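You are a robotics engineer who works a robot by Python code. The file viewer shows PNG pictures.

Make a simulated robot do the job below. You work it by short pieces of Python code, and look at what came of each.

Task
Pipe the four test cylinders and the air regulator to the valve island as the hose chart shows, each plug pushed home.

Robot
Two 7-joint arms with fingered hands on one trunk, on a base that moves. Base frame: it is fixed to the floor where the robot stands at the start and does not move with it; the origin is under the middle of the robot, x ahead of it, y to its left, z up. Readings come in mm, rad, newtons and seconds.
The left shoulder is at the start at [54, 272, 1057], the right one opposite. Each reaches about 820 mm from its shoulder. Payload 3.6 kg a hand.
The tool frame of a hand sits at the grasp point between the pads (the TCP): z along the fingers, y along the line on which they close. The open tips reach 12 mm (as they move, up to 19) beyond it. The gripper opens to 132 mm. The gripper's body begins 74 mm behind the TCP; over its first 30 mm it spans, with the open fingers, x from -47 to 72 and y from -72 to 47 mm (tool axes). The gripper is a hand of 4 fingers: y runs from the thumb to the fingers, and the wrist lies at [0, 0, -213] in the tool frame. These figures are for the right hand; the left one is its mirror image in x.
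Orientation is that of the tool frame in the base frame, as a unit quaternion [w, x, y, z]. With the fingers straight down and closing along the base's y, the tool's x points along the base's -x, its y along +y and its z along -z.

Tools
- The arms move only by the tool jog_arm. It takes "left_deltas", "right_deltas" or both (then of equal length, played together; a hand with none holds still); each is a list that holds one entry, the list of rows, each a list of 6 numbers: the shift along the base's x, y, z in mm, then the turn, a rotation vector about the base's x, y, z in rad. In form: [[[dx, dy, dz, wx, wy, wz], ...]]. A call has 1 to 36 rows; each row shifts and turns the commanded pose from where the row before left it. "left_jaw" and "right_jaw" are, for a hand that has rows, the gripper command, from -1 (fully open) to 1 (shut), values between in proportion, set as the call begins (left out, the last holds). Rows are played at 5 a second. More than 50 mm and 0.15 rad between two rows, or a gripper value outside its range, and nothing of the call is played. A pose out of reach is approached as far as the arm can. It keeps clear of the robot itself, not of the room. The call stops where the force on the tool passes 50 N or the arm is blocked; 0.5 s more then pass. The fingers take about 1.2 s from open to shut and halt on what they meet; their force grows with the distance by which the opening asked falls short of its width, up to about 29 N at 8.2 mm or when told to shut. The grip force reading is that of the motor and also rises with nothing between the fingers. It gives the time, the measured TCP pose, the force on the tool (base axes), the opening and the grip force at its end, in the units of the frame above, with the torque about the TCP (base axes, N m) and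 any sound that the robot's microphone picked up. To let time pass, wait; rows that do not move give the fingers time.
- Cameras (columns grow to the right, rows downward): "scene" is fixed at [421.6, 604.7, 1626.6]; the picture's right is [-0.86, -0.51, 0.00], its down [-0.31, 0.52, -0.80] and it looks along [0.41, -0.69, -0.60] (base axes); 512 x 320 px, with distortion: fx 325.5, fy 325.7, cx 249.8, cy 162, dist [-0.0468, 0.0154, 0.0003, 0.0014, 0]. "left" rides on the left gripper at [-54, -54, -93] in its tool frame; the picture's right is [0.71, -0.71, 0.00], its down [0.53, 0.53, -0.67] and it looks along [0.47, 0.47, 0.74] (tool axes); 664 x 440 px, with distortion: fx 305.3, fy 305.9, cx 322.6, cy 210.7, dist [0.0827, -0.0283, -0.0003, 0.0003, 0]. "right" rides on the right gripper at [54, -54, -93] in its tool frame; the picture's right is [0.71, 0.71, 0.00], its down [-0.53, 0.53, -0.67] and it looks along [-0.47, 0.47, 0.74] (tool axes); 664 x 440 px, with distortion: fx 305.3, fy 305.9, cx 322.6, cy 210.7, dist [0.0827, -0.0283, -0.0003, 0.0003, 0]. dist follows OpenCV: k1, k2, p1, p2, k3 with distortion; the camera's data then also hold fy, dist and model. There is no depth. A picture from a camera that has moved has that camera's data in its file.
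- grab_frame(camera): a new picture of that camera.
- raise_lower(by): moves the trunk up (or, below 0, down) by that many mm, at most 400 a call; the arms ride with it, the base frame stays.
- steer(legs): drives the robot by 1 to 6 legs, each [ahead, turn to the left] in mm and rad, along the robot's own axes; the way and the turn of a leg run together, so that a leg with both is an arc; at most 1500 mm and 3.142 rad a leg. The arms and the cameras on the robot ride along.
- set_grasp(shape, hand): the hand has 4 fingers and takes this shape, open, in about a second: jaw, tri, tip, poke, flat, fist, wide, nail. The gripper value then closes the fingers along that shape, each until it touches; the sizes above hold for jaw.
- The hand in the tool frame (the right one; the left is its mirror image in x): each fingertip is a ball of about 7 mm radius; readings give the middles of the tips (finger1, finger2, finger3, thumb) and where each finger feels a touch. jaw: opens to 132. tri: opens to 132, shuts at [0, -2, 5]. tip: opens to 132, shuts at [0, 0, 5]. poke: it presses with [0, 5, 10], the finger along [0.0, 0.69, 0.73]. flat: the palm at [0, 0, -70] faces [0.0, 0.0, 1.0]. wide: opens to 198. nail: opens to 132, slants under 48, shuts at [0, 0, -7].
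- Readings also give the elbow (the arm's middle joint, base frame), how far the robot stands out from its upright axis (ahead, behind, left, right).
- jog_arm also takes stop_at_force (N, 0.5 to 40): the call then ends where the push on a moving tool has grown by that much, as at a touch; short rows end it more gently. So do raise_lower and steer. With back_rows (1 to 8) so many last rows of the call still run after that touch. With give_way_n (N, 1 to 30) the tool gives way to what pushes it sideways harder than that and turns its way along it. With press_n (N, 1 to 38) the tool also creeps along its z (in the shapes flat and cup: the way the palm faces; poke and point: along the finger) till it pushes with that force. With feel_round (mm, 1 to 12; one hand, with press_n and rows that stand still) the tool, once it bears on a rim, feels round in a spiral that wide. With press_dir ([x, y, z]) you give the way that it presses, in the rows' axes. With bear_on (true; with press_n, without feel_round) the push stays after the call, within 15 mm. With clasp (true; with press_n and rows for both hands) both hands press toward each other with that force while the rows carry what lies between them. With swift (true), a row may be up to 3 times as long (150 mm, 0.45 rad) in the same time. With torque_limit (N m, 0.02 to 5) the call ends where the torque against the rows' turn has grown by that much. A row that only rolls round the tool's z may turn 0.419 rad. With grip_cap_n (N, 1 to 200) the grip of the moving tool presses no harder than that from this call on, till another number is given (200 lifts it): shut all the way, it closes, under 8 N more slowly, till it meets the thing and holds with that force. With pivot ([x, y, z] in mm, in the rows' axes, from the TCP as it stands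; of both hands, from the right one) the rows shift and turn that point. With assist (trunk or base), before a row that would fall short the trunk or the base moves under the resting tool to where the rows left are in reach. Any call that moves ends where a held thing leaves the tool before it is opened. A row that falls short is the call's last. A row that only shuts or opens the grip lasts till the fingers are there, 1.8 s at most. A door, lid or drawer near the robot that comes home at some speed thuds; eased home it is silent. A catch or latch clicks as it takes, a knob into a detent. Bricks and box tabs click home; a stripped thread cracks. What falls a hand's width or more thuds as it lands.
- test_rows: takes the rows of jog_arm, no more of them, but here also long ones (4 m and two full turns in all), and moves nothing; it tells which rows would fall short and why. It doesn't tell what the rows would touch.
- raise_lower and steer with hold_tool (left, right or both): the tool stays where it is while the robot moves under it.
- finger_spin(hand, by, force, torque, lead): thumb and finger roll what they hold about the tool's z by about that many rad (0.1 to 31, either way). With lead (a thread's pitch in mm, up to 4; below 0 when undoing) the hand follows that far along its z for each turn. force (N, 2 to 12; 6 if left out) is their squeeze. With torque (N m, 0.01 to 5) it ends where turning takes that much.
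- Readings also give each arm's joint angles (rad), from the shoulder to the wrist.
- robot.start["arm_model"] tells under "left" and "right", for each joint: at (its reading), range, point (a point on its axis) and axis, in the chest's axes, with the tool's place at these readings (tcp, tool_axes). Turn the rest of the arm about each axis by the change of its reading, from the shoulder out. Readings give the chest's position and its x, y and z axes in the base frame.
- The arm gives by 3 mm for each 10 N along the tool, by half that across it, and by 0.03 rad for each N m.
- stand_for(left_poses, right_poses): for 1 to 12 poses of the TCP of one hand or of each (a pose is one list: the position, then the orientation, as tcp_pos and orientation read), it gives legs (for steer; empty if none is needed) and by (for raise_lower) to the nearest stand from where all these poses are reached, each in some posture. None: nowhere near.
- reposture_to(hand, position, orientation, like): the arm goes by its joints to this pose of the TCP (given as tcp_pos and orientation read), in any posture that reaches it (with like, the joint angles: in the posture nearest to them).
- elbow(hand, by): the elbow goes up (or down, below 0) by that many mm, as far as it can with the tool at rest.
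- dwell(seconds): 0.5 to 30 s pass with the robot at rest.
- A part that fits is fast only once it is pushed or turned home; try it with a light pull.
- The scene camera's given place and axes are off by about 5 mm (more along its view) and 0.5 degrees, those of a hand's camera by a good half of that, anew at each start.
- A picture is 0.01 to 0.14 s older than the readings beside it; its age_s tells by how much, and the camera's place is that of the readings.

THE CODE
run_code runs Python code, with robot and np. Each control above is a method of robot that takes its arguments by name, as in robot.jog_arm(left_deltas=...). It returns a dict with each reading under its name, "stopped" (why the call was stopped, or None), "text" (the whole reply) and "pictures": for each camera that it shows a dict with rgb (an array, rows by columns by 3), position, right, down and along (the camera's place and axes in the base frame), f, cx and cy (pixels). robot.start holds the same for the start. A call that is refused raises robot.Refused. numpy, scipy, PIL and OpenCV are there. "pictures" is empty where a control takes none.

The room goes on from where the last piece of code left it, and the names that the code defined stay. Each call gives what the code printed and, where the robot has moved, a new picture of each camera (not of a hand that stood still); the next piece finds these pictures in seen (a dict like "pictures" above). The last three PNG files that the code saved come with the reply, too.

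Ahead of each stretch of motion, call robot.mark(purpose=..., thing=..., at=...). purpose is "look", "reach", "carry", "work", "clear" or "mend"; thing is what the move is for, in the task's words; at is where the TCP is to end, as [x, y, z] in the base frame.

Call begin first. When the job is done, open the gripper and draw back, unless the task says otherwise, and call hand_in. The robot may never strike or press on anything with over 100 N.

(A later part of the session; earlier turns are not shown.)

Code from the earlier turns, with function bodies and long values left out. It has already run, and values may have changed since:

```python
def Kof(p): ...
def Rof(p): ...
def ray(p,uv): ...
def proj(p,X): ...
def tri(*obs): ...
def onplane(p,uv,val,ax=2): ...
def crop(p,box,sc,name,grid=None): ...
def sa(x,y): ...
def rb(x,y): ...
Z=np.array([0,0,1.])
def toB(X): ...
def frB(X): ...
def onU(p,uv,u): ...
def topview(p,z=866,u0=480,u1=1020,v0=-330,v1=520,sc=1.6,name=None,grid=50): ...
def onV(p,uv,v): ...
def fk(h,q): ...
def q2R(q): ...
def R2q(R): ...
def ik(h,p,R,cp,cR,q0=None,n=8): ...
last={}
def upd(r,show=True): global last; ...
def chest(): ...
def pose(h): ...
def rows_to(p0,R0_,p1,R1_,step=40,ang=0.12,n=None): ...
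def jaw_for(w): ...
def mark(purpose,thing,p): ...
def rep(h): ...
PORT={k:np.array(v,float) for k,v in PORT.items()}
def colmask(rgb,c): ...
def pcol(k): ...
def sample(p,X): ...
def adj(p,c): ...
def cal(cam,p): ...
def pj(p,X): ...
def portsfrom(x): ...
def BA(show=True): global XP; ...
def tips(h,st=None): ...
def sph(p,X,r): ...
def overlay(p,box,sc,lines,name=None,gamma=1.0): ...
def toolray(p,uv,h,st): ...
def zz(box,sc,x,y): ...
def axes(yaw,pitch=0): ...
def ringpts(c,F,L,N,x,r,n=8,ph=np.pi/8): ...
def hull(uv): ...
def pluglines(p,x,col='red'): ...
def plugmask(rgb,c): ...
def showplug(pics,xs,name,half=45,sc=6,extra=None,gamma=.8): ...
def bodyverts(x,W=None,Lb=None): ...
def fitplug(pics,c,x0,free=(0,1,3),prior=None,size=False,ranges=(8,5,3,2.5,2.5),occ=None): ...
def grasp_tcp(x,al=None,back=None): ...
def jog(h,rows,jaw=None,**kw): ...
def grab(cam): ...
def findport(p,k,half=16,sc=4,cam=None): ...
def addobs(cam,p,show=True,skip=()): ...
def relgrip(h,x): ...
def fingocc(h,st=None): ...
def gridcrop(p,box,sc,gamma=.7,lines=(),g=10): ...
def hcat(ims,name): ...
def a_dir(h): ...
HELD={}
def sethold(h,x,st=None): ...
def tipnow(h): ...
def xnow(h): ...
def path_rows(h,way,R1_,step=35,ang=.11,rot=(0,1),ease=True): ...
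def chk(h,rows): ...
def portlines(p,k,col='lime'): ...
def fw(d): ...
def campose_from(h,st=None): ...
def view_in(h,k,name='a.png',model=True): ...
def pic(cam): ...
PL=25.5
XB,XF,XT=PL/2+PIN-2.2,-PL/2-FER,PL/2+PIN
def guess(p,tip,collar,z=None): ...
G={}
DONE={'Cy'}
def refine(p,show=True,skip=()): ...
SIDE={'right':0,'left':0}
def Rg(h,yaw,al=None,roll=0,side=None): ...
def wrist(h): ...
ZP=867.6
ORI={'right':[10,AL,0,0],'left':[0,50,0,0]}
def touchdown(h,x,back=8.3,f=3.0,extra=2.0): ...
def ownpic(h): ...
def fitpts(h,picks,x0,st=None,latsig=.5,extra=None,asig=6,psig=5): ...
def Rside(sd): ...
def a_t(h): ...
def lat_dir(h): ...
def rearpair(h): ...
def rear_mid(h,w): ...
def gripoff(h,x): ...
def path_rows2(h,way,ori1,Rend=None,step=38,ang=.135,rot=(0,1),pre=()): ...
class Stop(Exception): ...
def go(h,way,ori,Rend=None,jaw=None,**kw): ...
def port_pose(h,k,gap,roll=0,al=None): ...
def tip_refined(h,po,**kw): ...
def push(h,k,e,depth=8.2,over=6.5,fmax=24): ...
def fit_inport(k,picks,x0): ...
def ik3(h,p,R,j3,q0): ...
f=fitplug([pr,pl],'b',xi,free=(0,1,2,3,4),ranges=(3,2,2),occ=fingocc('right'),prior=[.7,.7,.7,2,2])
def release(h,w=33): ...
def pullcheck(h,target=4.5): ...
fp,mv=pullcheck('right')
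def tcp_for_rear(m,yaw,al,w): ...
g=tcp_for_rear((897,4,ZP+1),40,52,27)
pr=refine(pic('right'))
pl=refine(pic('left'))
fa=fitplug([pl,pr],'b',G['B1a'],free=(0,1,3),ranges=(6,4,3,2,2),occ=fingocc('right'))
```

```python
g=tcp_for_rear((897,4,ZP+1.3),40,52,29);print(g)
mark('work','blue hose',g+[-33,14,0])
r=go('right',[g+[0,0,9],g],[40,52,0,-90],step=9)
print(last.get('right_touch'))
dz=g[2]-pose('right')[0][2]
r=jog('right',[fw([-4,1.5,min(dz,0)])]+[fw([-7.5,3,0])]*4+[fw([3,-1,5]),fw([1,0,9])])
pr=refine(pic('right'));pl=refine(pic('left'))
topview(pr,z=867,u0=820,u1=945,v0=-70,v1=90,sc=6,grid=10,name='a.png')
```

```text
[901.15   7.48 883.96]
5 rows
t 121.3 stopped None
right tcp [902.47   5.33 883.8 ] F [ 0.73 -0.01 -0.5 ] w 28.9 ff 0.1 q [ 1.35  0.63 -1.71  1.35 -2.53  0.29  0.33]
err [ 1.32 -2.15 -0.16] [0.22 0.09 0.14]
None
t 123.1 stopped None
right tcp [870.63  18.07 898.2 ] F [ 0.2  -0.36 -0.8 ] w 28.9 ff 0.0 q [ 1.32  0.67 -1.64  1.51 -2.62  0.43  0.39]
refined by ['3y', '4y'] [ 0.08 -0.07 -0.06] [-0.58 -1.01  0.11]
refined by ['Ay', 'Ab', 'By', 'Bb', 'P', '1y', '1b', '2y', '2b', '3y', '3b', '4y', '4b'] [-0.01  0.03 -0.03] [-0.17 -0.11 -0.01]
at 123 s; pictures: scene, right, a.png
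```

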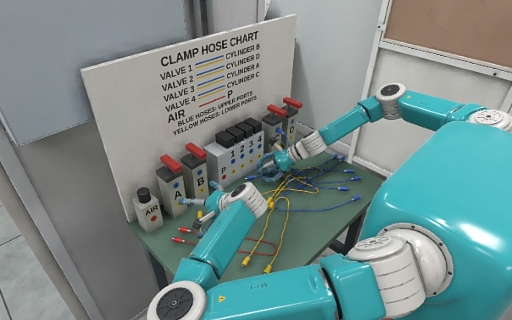

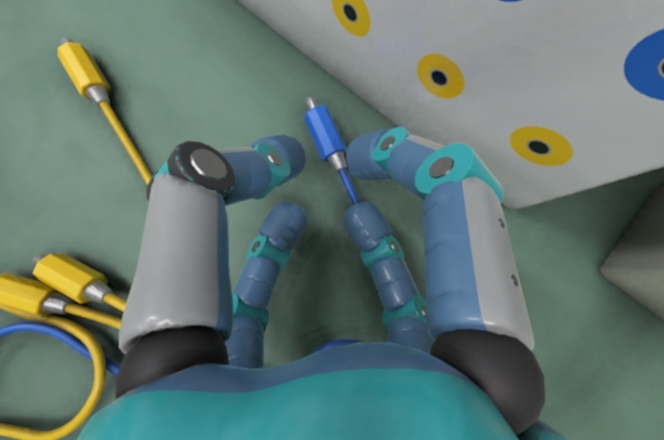

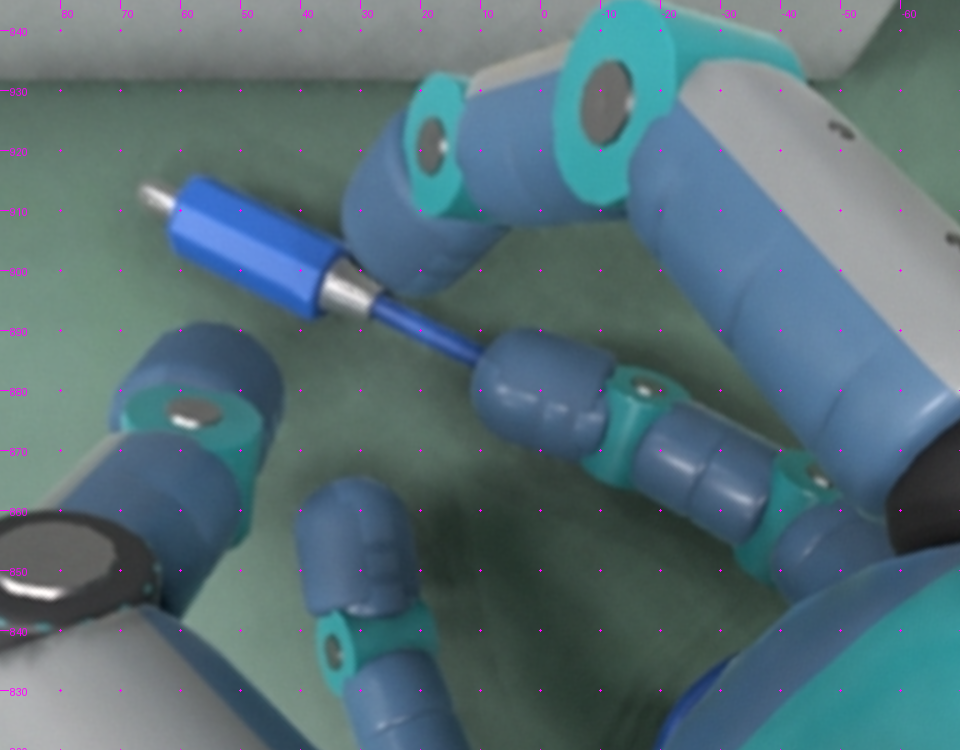

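```python
fa=fitplug([pl,pr],'b',[904,47,ZP,65,0],free=(0,1,3),ranges=(6,4,3,2,2),occ=fingocc('right'));print(fa);XC=fa[0]
F,L,N=axes(XC[3]);m=XC[:3]-19*F+[0,0,1]
g=tcp_for_rear(m,52,52,29);print(g)
r=go('right',[g+[0,0,11],g],[52,52,0,-90],step=14,rot=(0,.7))
dz=g[2]-pose('right')[0][2]
g2=tcp_for_rear(m+21*L,68,52,29)+[0,0,min(dz,0)]
r=go('right',[g2],[68,52,0,-90],step=7)
pr=refine(pic('right'));pl=refine(pic('left'))
fa=fitplug([pl,pr],'b',np.r_[XC[:3]+16*L,70,0],free=(0,1,3),ranges=(9,6,4,3,2,2),occ=fingocc('right'));print(fa)
relgrip('right',fa[0]);showplug([pl,pr],[fa[0]],'a.png',half=50)
```

```text
(array([903.06,  46.32, 867.6 ,  63.21,   0.  ]), 102, 0.31)
[897.83  33.63 883.66]
5 rows
t 124.5 stopped None
right tcp [898.46  33.24 883.2 ] F [-0.32  0.43  1.1 ] w 28.9 ff 0.1 q [ 1.5   0.53 -1.98  1.21 -2.34 -0.02  0.26]
err [ 0.64 -0.38 -0.46] [ 0.02 -0.23 -0.23]
5 rows
t 125.9 stopped None
right tcp [877.2   43.93 884.3 ] F [ 1.21  0.12 -0.9 ] w 28.9 ff 0.0 q [ 1.6   0.44 -2.24  1.09 -2.4  -0.4   0.34]
err [-0.58  0.09  0.64] [-0.22  0.29 -0.11]
refined by ['2y', '3y', '4y'] [ 0.02 -0.1  -0.06] [-1.78 -1.62  0.73]
refined by ['Ay', 'Ab', 'By', 'Bb', 'P', '1y', '1b', '2y', '2b', '3y', '3b', '4b'] [-0.01  0.03 -0.03] [-0.17 -0.16 -0.05]
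(array([889.32,  55.23, 867.6 ,  63.61,   0.  ]), 75, 0.24)
tips rel plug (along,left,up)
 [[ -0.7   -7.76  25.35]
 [-19.63 -10.3    1.38]
 [-22.46  20.61   1.8 ]
 [ -4.75  20.87  25.13]]
at 126 s; pictures: scene, right, a.png
```

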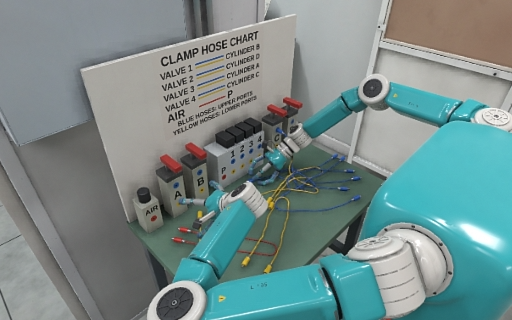

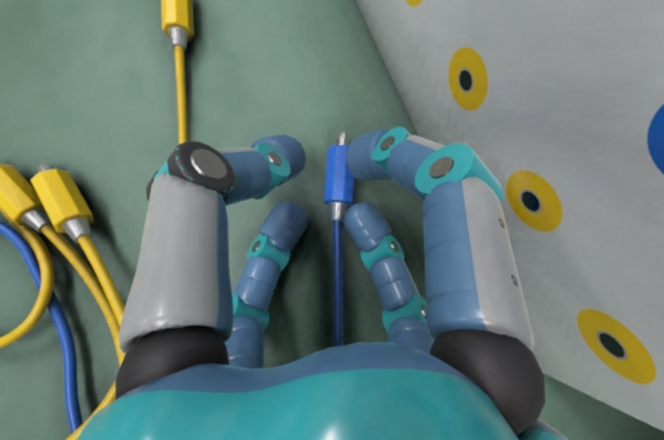

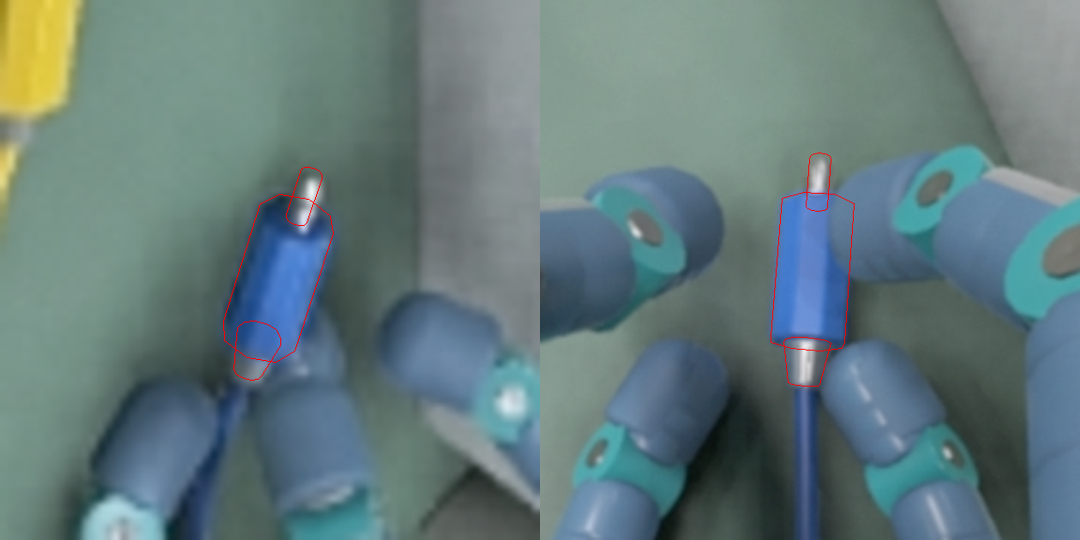

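```python
LOG=[]
def pic(cam):
    p=grab(cam)['pictures'][cam];LOG.append((cam,p,dict(last),set(DONE)));return cal(cam,p)
po=ownpic('right')
fo=fitplug([po],'b',fa[0],free=(0,1,3),ranges=(6,4,3,2,2),occ=fingocc('right'));print(fo,gripoff('right',fo[0])[:2])
p,R=pose('right');print(pj(po,frB(np.array([rear_mid('right',29),p+5*R[:,2]]))),pj(po,tips('right')))
gridcrop(po,(250,120,400,270),6,lines=[(sph(po,X,7),'white') for X in tips('right')]+pluglines(po,fo[0])).save('a.png')
```

```text
(array([888.26,  54.18, 867.6 ,  63.45,   0.  ]), 55, 0.2) (array([-18.55,   5.01,   3.01]), array([-19.58,   4.94,   1.7 ]))
[[325.5  216.07]
 [325.83 189.23]] [[364.39 156.82]
 [360.61 215.86]
 [291.71 216.64]
 [289.2  161.61]]
at 126 s; pictures: a.png
```

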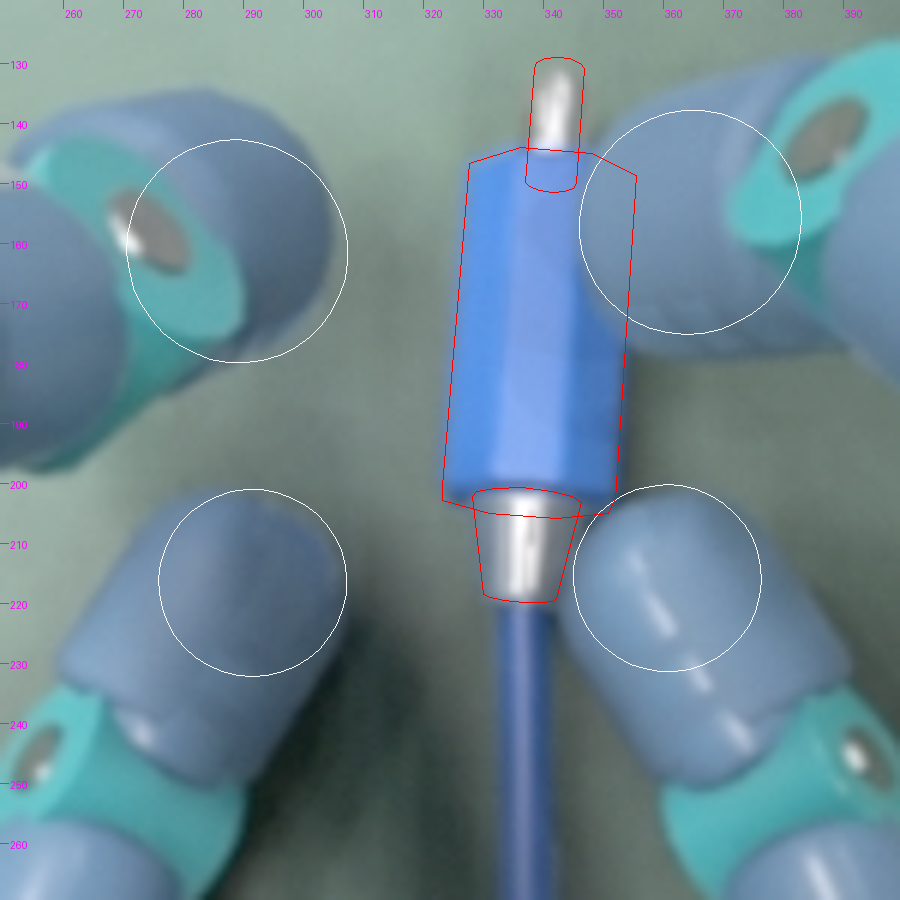

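```python
XC=fo[0];o,m,M=gripoff('right',XC)
mark('reach','blue hose plug',pose('right')[0]+M@[-8.3-o[0],-o[1],-2])
rv=frB([0,0,np.radians(-3.5)])
rows=[np.r_[frB(M@[1,-o[1],.3]),rv],fw(M@[-9.3-o[0],0,0]),fw([0,0,-1.5]),fw([0,0,-1.2])]
r=jog('right',rows);ORI['right'][0]=64.5
po=ownpic('right');fo=fitplug([po],'b',XC,free=(0,1,3),ranges=(4,3,2,2),occ=fingocc('right'));print(fo,gripoff('right',fo[0])[:2])
gridcrop(po,(250,120,400,270),5,lines=[(sph(po,X,7),'white') for X in tips('right')]+pluglines(po,fo[0])).save('a.png')
```

```text
t 126.8 stopped None
right tcp [886.37  49.89 882.5 ] F [ 0.47 -0.6   1.9 ] w 28.6 ff 0.0 q [ 1.59  0.41 -2.23  1.07 -2.37 -0.35  0.36]
   right_touch: [-, [-4.6, 26.2, 8.9], [-26.4, 3.8, 10.2], -]
(array([888.72,  53.53, 867.6 ,  65.99,   0.  ]), 66, 0.26) (array([-8.68,  0.83,  1.19]), array([-9.64,  0.86, -0.03]))
at 127 s; pictures: scene, right, a.png
```

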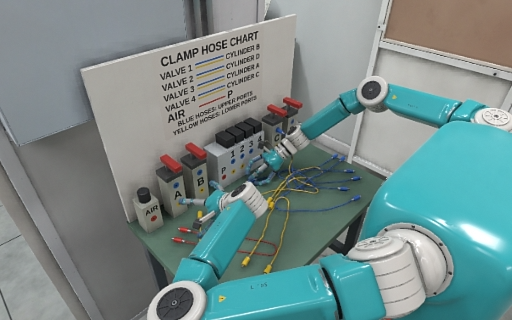

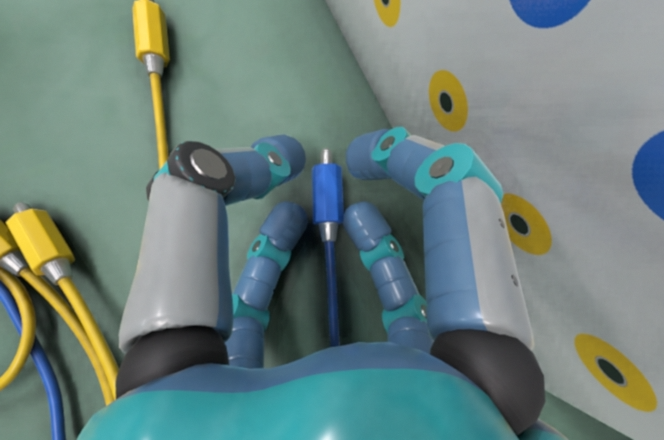

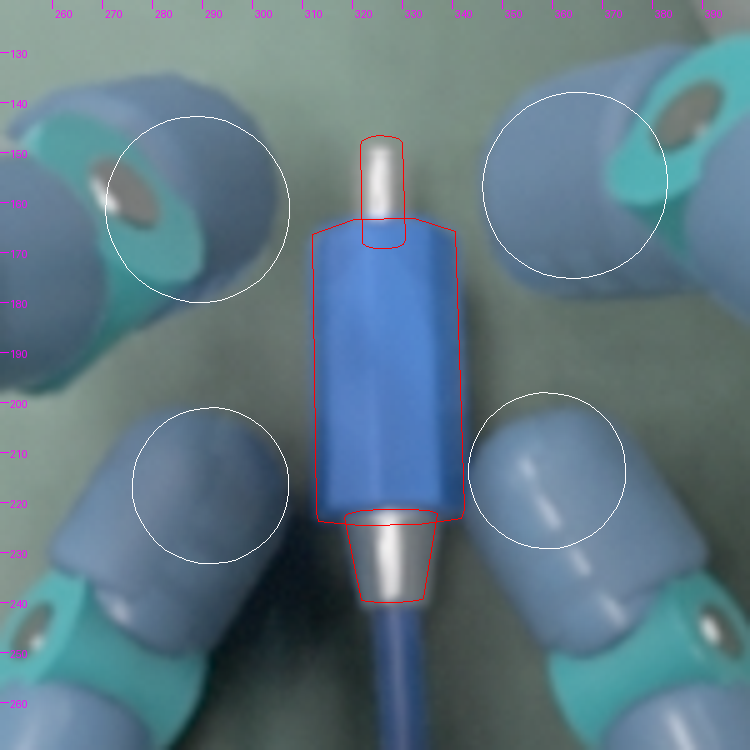

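```python
r=jog('right',[fw([0,0,-.7])]*3+[np.zeros(6)]*7,jaw=1,grip_cap_n=16);print(last['right_fingertips'])
po=ownpic('right');pl=refine(pic('left'));c=pj(pl,frB(pose('right')[0])).astype(int)
print(toB(tips('right')))
hcat([gridcrop(po,(280,135,380,250),6),gridcrop(pl,(c[0]-30,c[1]-40,c[0]+30,c[1]+20),12)],'a.png')
```

```text
t 130.5 stopped None
right tcp [887.5   50.71 880.6 ] F [-0.55 -0.25  2.3 ] w 6.1 ff 15.9 q [ 1.59  0.41 -2.23  1.06 -2.37 -0.35  0.35]
   right_touch: [-, [-2.9, 13.9, 4.8], [-11.6, 3.2, 5.3], -]
[[7.2, -0.5, 4.5], [0.1, 15.9, 3.4], [-13.3, 0.4, 3.7], [-0.2, -1.9, 3.3]]
refined by ['Ay', 'Ab', 'By', 'Bb', 'P', '1y', '1b', '2y', '2b', '3y', '3b', '4b'] [-0.01  0.02 -0.04] [-0.21 -0.14  0.  ]
[[894.75  54.91 882.07]
 [895.86  42.04 869.68]
 [877.9   51.84 870.74]
 [887.59  54.36 879.51]]
at 131 s; pictures: scene, right, a.png
```

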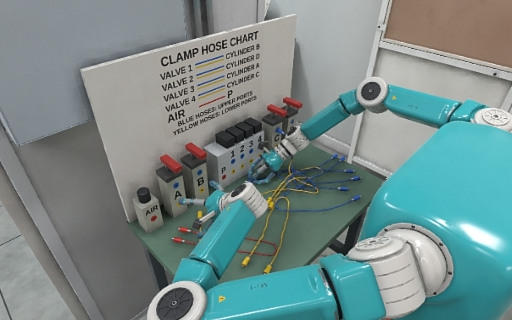

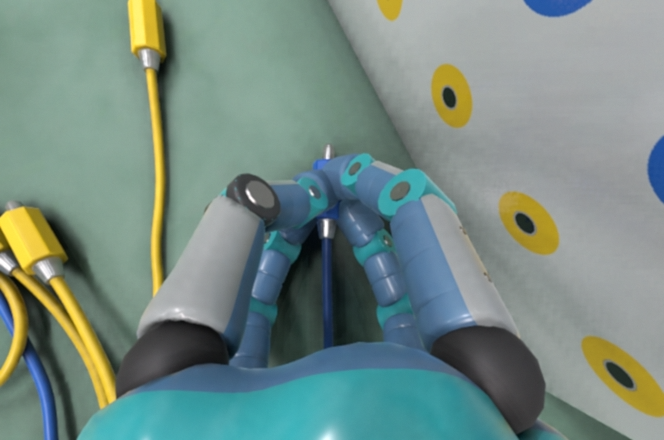

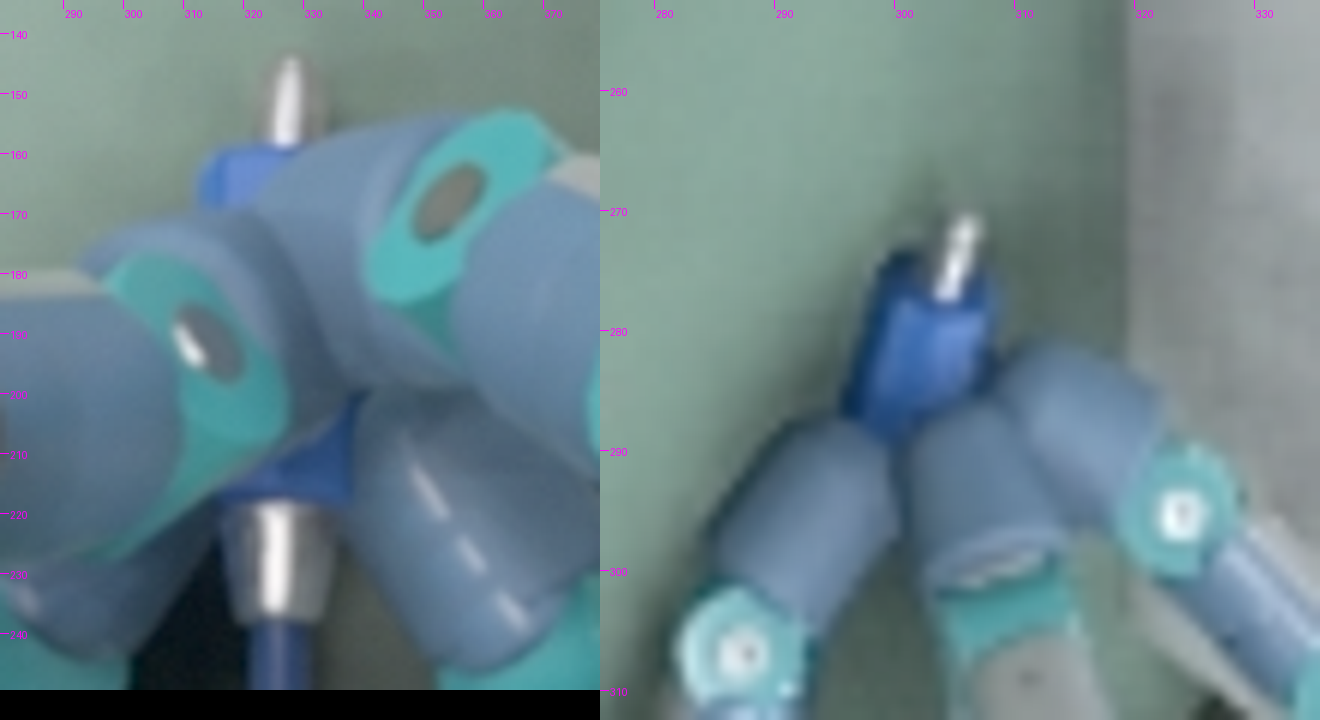

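```python
xx,res=fitpts('right',[(po,XT,(328,143.5),.7),(po,XF,(326,237.5),.7),(po,-PL/2,(326.3,218),1),(pl,XT,(305.8,270.3),.7),(pl,PL/2,(304,277.3),.8)],np.r_[XC[:2]+[1,1],ZP+1.5,65,0],latsig=2,asig=4,psig=1.5);print(xx,res);relgrip('right',xx)
sethold('right',xx)
tp,tR=port_pose('right','4b',9);print(tp)
mark('carry','blue hose plug to valve 4',tp)
r=go('right',[(872,20,935),(880,-20,962),tp],[0,52,0,-90],tR,pre=[(0,0,4),(-2,-1,9)],step=25,ang=.12,rot=(0,.85))
def look_in(h,k,name='a.png',obs=True):
    global po,pob
    oh='left' if h=='right' else 'right'
    po=ownpic(h);x=xnow(h);print('model tip-port',tipnow(h)[0]-PORT[k],'angles',x[3:],last[h+'_fingertips'])
    c=pj(po,frB(x[:3]+5*axes(x[3],x[4])[0])).astype(int)
    ims=[gridcrop(po,(c[0]-55,c[1]-62,c[0]+55,c[1]+62),6,lines=pluglines(po,x)+portlines(po,k))]
    if obs:
        pob=refine(pic(oh));c=pj(pob,frB(x[:3]+8*axes(x[3],x[4])[0])).astype(int);D=np.linalg.norm(frB(x[:3])-pob['position']);hf=int(np.clip(30*305/D,18,45))
        ims.append(gridcrop(pob,(c[0]-hf,c[1]-hf,c[0]+hf,c[1]+hf),372//hf,g=5,gamma=.8,lines=pluglines(pob,x)+portlines(pob,k)))
    hcat(ims,name);return x
x=look_in('right','4b')
```

```text
[890.32  55.33 868.26  63.44  -0.26] [ 0.01  0.53 -0.01 -1.69  0.06  1.28  0.13  1.48 -0.04  0.04  0.17 -0.39 -0.06  0.71  0.1  -0.56]
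tips rel plug (along,left,up)
 [[  1.55  -4.15  13.81]
 [ -9.42 -10.9    1.37]
 [ -8.69   9.55   2.44]
 [ -2.14   2.01  11.23]]
held tip [ 5.96 -4.45 29.39] axis [ 0.45 -0.42  0.79]
[897.14 -28.9  967.91]
15 rows
t 134.0 stopped None
right tcp [895.98 -28.99 965.8 ] F [ 1.   1.3 -0.3] w 6.0 ff 11.5 q [ 1.36  0.61 -1.44  1.6  -2.64  1.18  0.77]
   right_touch: [-, [-2.9, 13.9, 5.1], [-12.6, 4.2, 5.6], -]
err [-1.16 -0.09 -2.11] [-0.09 -0.25  0.03]
model tip-port [-10.11  -0.1   -1.99] angles [0.03 0.25] [[7.2, -0.5, 4.5], [0.1, 15.9, 3.4], [-13.3, 0.4, 3.7], [-0.2, -1.9, 3.3]]
refined by ['Ay', 'Ab', 'By', 'Bb', 'P', '1y', '1b', '2y', '2b', '3y', '3b', '4y', '4b'] [ 0.    0.02 -0.04] [-0.21 -0.14 -0.04]
at 134 s; pictures: scene, right, a.png
```

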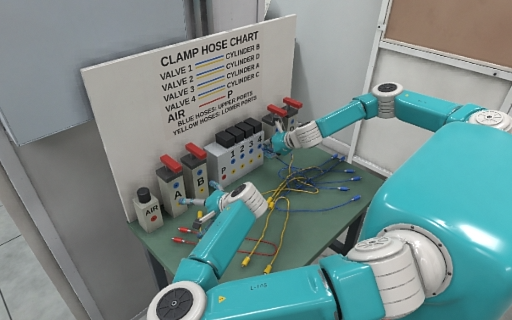

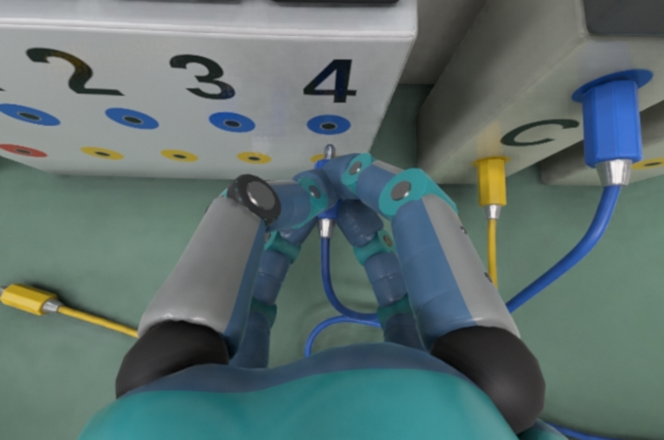

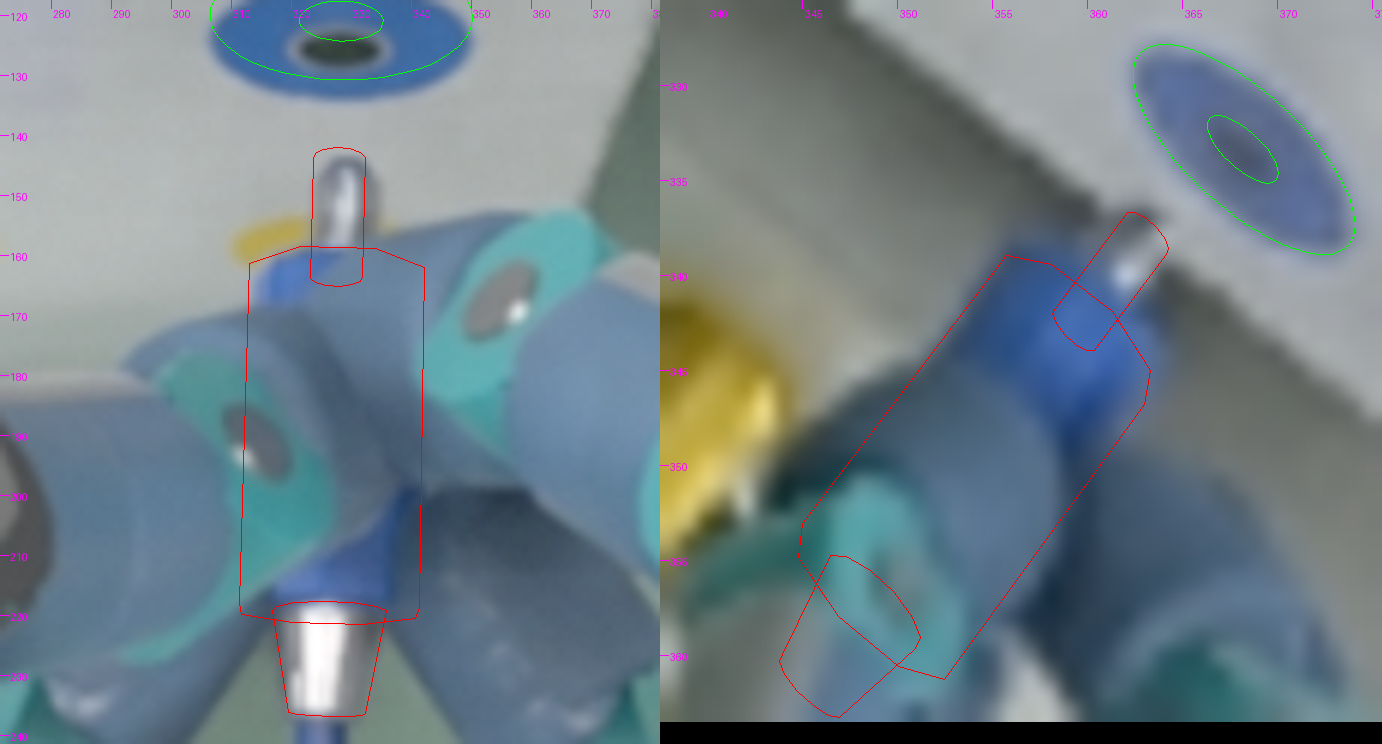

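```python
t=tip_refined('right',po);print(t-PORT['4b'])
xx,res=fitpts('right',[(refine(po),XT,(329.3,143.2),.7),(refine(po),XF,(325.2,237),.7),(pob,XT,(363.7,337.2),.6),(pob,PL/2,(360.2,341.8),.8)],x+[1,0,0,0,0],latsig=3,asig=4,psig=1.5);print(xx,res)
F,L,N=axes(*xx[3:]);t2=xx[:3]+XT*F;print(t2-PORT['4b'])
e=PORT['4b']-t2
r=push('right','4b',e,over=6.0,fmax=22)
x=look_in('right','4b')
```

```text
refined by ['1b', '2y', '2b', '3y', '3b', '4b'] [ 0.08 -0.04  0.11] [ 0.12 -1.36 -0.69]
[-8.72 -0.15 -0.98]
refined by ['1b', '2y', '2b', '3y', '3b', '4b'] [ 0.08 -0.04  0.11] [ 0.12 -1.36 -0.69]
refined by ['1b', '2y', '2b', '3y', '3b', '4b'] [ 0.08 -0.04  0.11] [ 0.12 -1.36 -0.69]
[903.05 -29.61 953.27  -1.22   2.46] [-0.2   1.02  0.06 -1.    0.56  0.41 -0.15  0.56  0.15 -0.31  0.55  0.38 -0.07 -0.16]
[-8.57 -0.69 -1.37]
t 136.1 stopped None
right tcp [914.65 -26.82 966.5 ] F [-8.95  0.2   0.  ] w 6.8 ff 16.2 q [ 1.37  0.59 -1.44  1.51 -2.61  1.13  0.72]
   right_touch: [-, [-2.5, 14.0, 6.0], [-11.3, 3.7, 6.9], -]
   heard: snap
tip-port [ 8.45  2.16 -1.52] torque [0.05, 0.1, -0.02] [[7.2, -0.5, 4.5], [0.1, 15.9, 3.4], [-13.3, 0.4, 3.7], [-0.5, -0.1, 2.2]]
model tip-port [ 8.45  2.16 -1.52] angles [ 0.18 -0.24] [[7.2, -0.5, 4.5], [0.1, 15.9, 3.4], [-13.3, 0.4, 3.7], [-0.5, -0.1, 2.2]]
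refined by ['Ay', 'Ab', 'By', 'Bb', 'P', '1y', '1b', '2y', '2b', '3y', '3b', '4y'] [-0.06  0.05 -0.16] [-0.64  0.29  0.23]
at 136 s; pictures: scene, right, a.png
```

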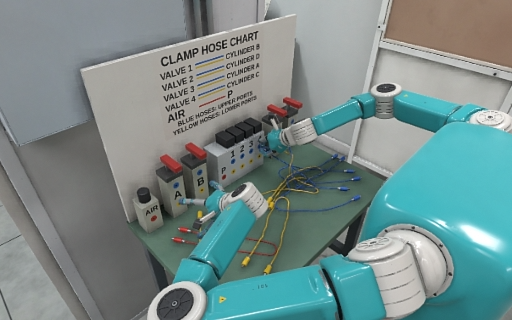

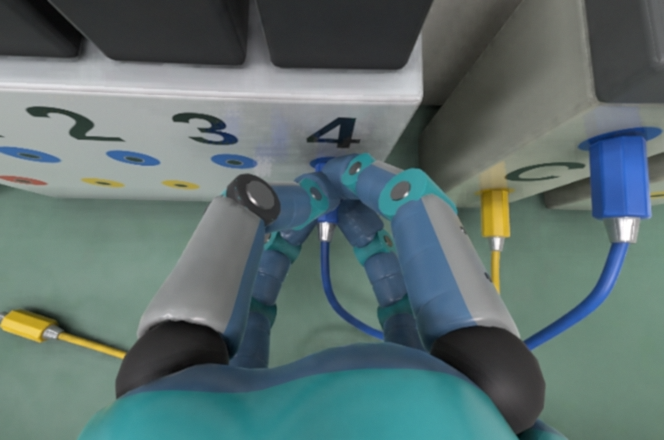

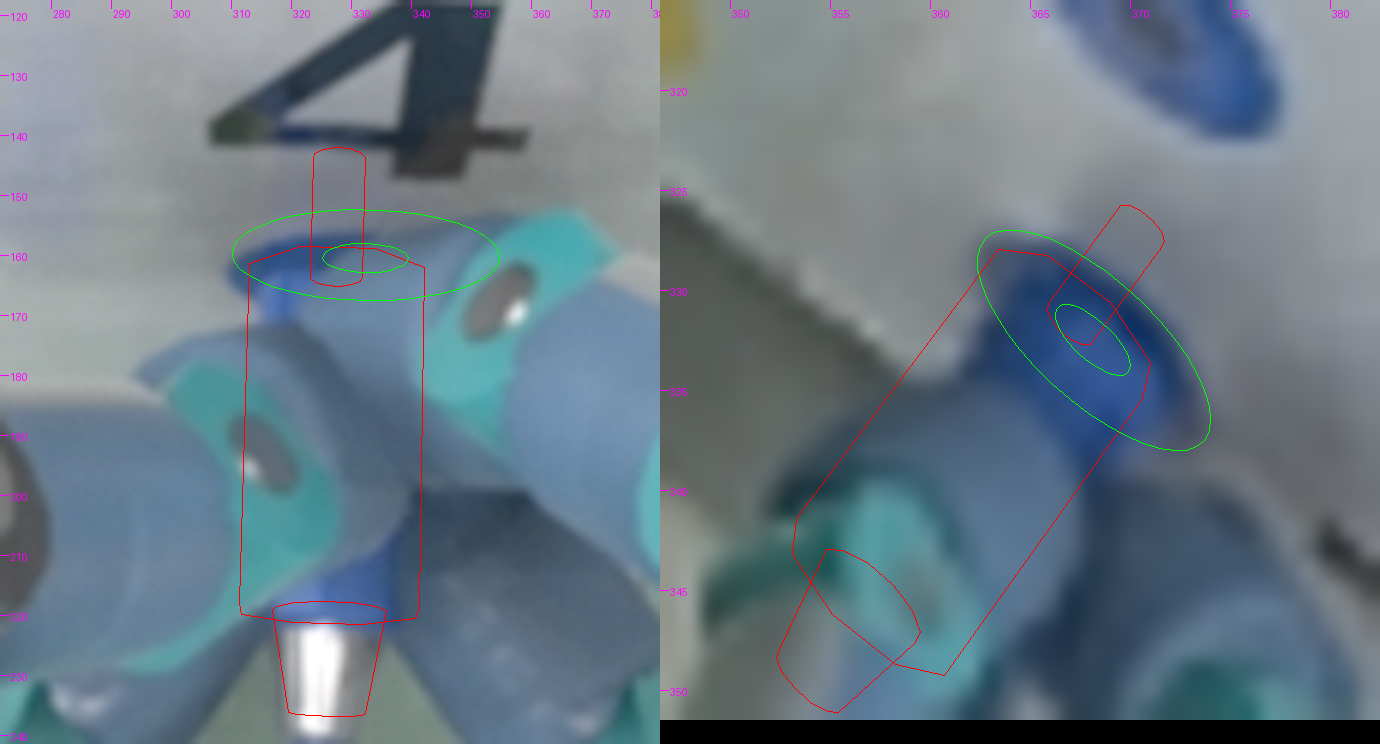

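```python
fp,mv=pullcheck('right');assert fp>2 and mv>-2.5
DONE.add('4b')
mark('clear','blue hose plug in valve 4',(890,-29,995))
release('right',30)
pl=refine(pic('left'))
f=fitplug([pl],'y',G['Y3b'],free=(0,1,3),ranges=(12,8,6,4,3,2,2));print(f);XC=f[0]
showplug([pl],[XC],'a.png',half=60)
```

```text
t 137.2 stopped None
right tcp [913.18 -27.52 967.5 ] F [ 1.31 -0.27  0.8 ] w 6.6 ff 16.1 q [ 1.37  0.59 -1.44  1.52 -2.62  1.14  0.73]
   right_touch: [-, [-2.4, 13.7, 5.5], [-11.4, 4.2, 6.9], -]
PULL 1.3139309710784128 moved [-1.47 -0.7   1.  ]
Traceback (most recent call last):
  File "code83", line 2, in <module>
    fp,mv=pullcheck('right');assert fp>2 and mv>-2.5
                                    ^^^^^^^^^^^^^^^^
AssertionError
at 137 s; pictures: scene
```

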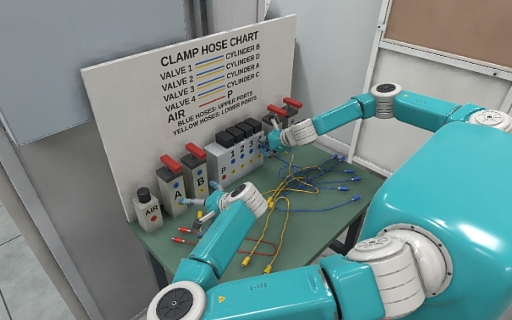

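```python
def pullcheck(h,target=4.5,slack=2.0):
    F0=toB(last[h+'_wrist_force']);p0=pose(h)[0];d=(target-F0[0])*0.47+(slack if F0[0]<0 else .8)
    r=jog(h,[fw([-d/2,F0[1]*.15,F0[2]*.1])]*2+[np.zeros(6)]*3)
    print('PULL',toB(last[h+'_wrist_force'])[0],'moved',pose(h)[0]-p0);return toB(last[h+'_wrist_force'])[0],(pose(h)[0]-p0)[0]
fp,mv=pullcheck('right');assert fp>2.5 and mv>-2.5
DONE.add('4b')
mark('clear','blue hose plug in valve 4',(890,-29,995))
def release(h,w=30):
    r=jog(h,[fw([.8,0,0]),np.zeros(6)],jaw=jaw_for(w));return r
release('right',30)
pl=refine(pic('left'))
f=fitplug([pl],'y',G['Y3b'],free=(0,1,3),ranges=(12,8,6,4,3,2,2));print(f);XC=f[0]
showplug([pl],[XC],'a.png',half=60)
```

```text
t 138.7 stopped None
right tcp [912.72 -27.74 967.5 ] F [ 3.99  0.55 -0.7 ] w 6.5 ff 16.3 q [ 1.37  0.59 -1.44  1.53 -2.62  1.14  0.73]
   right_touch: [-, [-3.2, 14.4, 5.3], [-11.3, 4.0, 7.6], -]
PULL 3.994070713862665 moved [-0.46 -0.23  0.  ]
t 140.6 stopped None
right tcp [911.39 -27.79 968.  ] F [ 0.6   0.47 -0.4 ] w 30.2 ff 0.0 q [ 1.37  0.59 -1.44  1.53 -2.62  1.15  0.73]
refined by ['Ay', 'Ab', 'By', 'Bb', 'P', '1y', '1b', '2y', '2b', '3y', '3b', '4y'] [ 0.03  0.01 -0.03] [-0.27  0.1   0.44]
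(array([846.61, 164.41, 867.59,  73.24,   0.  ]), 39, 0.2)
at 141 s; pictures: scene, right, a.png
```

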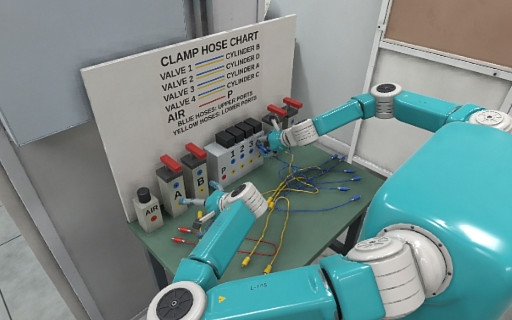

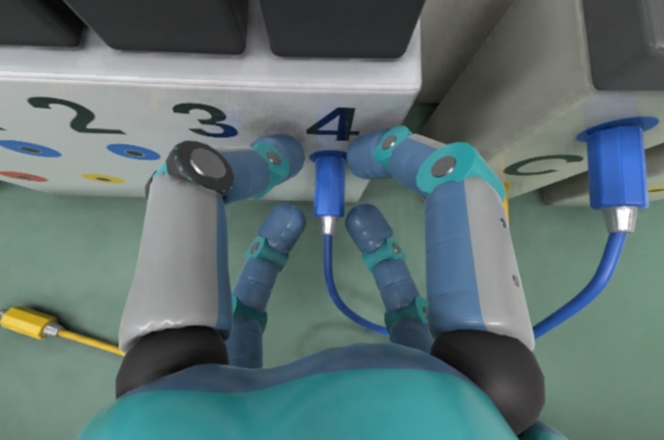

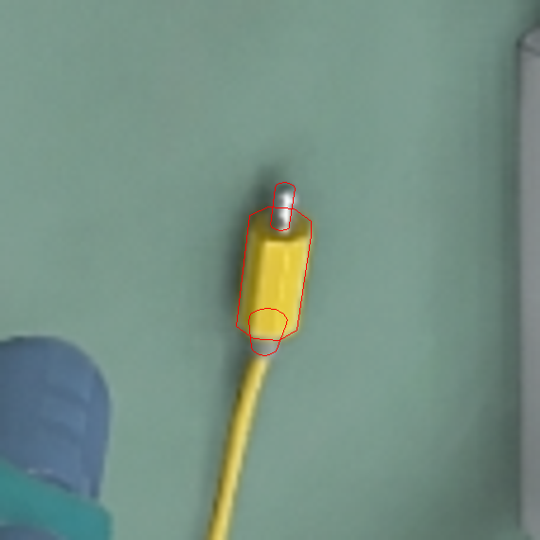

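```python
def hover(h,x,thing,yaw=None,side=None,via=(),pre=(),H=20,al=52,**kw):
    x=np.array(x,float).copy()
    if yaw is not None:x[3]=yaw
    g=grasp_tcp(x,al=al,back=8.3);mark('reach',thing,g)
    return go(h,list(via)+[g+[0,0,H]],[x[3],al,0,SIDE[h] if side is None else side],pre=pre,jaw=jaw_for(30),**kw)
def measure(h,x,c,name='a.png',rng=(10,7,5,3,2,2),half=45):
    global po
    po=ownpic(h);f=fitplug([po],c,x,free=(0,1,3),ranges=rng,occ=fingocc(h));print('plug',f,'offset',gripoff(h,f[0])[0],'hand yaw',ORI[h][0])
    showplug([po],[f[0]],name,half=half,extra=lambda p:[(sph(p,X,7),'white') for X in tips(h)]);return f[0]
for roll in(50,55):
    R_=Rg('right',0,52,-roll,-90);print(roll,R_[:,2]);cp,cR=chest()
    print(ik('right',PORT['4y']+[8,0,0]-R_@HELD['right'][0],R_,cp,cR,q0=np.array(last['right_joint angles']),n=1))
r=hover('right',XC,'yellow hose plug',via=[(850,40,985),(842,135,935)],pre=[(-5,0,9),(-10,3,16)],rot=(0,.9))
XC=measure('right',XC,'y')
```

```text
50 [ 0.79 -0.47 -0.4 ]
(array([ 1.59,  0.06, -2.06,  0.97, -2.34,  1.36,  0.44]), np.float64(0.003503021628689722), array([ 613.73, -113.43, 1170.32]))
55 [ 0.79 -0.5  -0.35]
(array([ 1.56,  0.02, -2.07,  0.91, -2.36,  1.39,  0.37]), np.float64(0.0038596453787440436), array([ 608.58, -103.38, 1159.08]))
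14 rows
t 144.0 stopped None
right tcp [845.03 160.17 902.9 ] F [ 0.63 -0.04  0.  ] w 30.5 ff 0.0 q [ 1.75  0.16 -2.38  1.03 -2.11 -0.42  0.31]
err [-0.41 -0.36  0.24] [-0.05  0.07  0.1 ]
plug (array([846.08, 163.47, 867.59,  73.36,   0.  ]), 55, 0.44) offset [-7.84  0.07 21.6 ] hand yaw 73.23771231322871
at 144 s; pictures: scene, right, a.png
```

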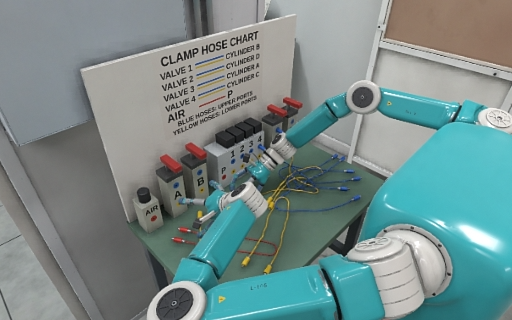

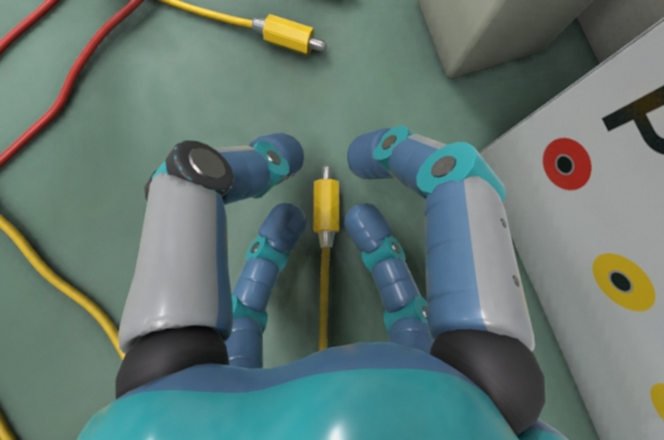

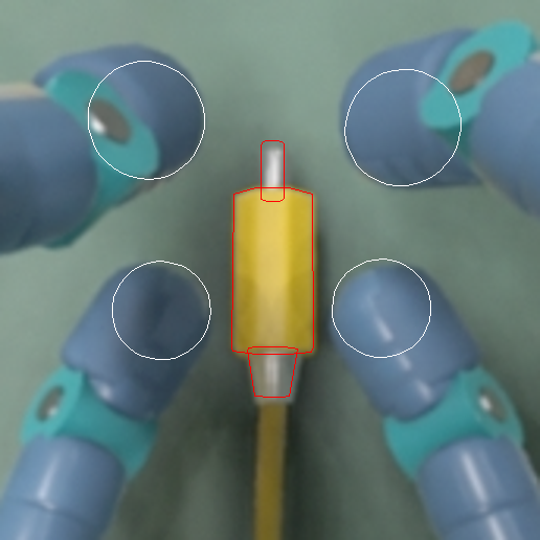

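```python
def land(h,x,c,back=8.5,dyaw=True):
    global po
    o,m,M=gripoff(h,x);d=M@np.array([-back-o[0],-o[1],0]);dz=m[2]
    p,R=pose(h);Lh=R@lat_dir(h);yh=np.degrees(np.arctan2(-Lh[0],Lh[1]));dy=((x[3]-yh+180)%360-180) if dyaw else 0.
    if abs(dy)<1.5:dy=0.
    n=max(1,int(np.ceil((dz-4)/8)),int(np.ceil(abs(dy)/5)))
    d=d+np.radians(dy)*np.cross(Z,p-rear_mid(h,last[h+'_grip_width']))
    k=max(1,n-1)
    rows=[np.r_[frB(d/k*(i<k)+[0,0,-(dz-4)/n]),0,0,np.radians(dy)/k*(i<k)] for i in range(n)]+[fw([0,0,-2])]*2+[fw([0,0,-1.3])]*2
    r=jog(h,rows,stop_at_force=2.5);ORI[h][0]+=dy
    po=ownpic(h);f=fitplug([po],c,x,free=(0,1,3),ranges=(4,3,2,2),occ=fingocc(h));o,m,M=gripoff(h,f[0]);print('plug',f,'offset',o,'height',m[2])
    showplug([po],[f[0]],'b.png',half=36,extra=lambda p:[(sph(p,X,7),'white') for X in tips(h)])
    return f[0],(abs(o[0]+back)<1.6 and abs(o[1])<1.7 and m[2]<1.8 and f[1]>25)
def pinch(h,cap=16):
    r=jog(h,[fw([0,0,-.7])]*3+[np.zeros(6)]*5,jaw=1,grip_cap_n=cap);print(last[h+'_fingertips']);return r
def holdview(h,obs=True,name='a.png'):
    global po,pob
    po=ownpic(h);c=pj(po,frB(pose(h)[0])).astype(int);ims=[gridcrop(po,(c[0]-50,c[1]-70,c[0]+50,c[1]+50),6)]
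    if obs:
        pob=refine(pic('left' if h=='right' else 'right'));X=frB(pose(h)[0]+12*pose(h)[1][:,2]);c=pj(pob,X).astype(int);D=np.linalg.norm(X-pob['position']);hf=int(np.clip(32*305/D,18,60))
        ims.append(gridcrop(pob,(c[0]-hf,c[1]-hf,c[0]+hf,c[1]+hf),360//hf,g=5 if hf<30 else 10,gamma=.8))
    hcat(ims,name)
XC,ok=land('right',XC,'y')
if ok: pinch('right');holdview('right')
```

```text
t 146.2 stopped stopped in row 6 (right hand): the force on the tool changed by as much as was asked; the commanded pose now lies on the row's line, as far along as the tool got
right tcp [845.67 159.31 882.5 ] F [-0.56 -1.39  2.  ] w 30.0 ff 0.0 q [ 1.68  0.15 -2.34  0.97 -2.2  -0.41  0.33]
   right_touch: [-, [-4.1, 27.4, 9.5], [-26.1, 4.2, 10.3], -]
plug (array([846.66, 162.9 , 867.59,  72.52,   0.  ]), 54, 0.39) offset [-8.11 -0.19  1.2 ] height -0.4226012778025278
t 149.5 stopped None
right tcp [846.   160.01 880.6 ] F [-0.35  0.94  0.5 ] w 6.2 ff 11.7 q [ 1.67  0.15 -2.34  0.96 -2.2  -0.41  0.33]
   right_touch: [-, [-3.1, 13.4, 4.7], [-11.3, 2.9, 4.5], -]
[[7.2, 0.0, 5.1], [0.3, 16.7, 4.1], [-14.1, -0.1, 4.0], [0.4, -1.9, 3.1]]
refined by ['Ay', 'Ab', 'By', 'Bb', 'P', '1y', '1b', '2y', '2b', '3y', '3b'] [ 0.11  0.   -0.01] [-0.01 -0.13  0.2 ]
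at 149 s; pictures: scene, right, b.png, a.png
```

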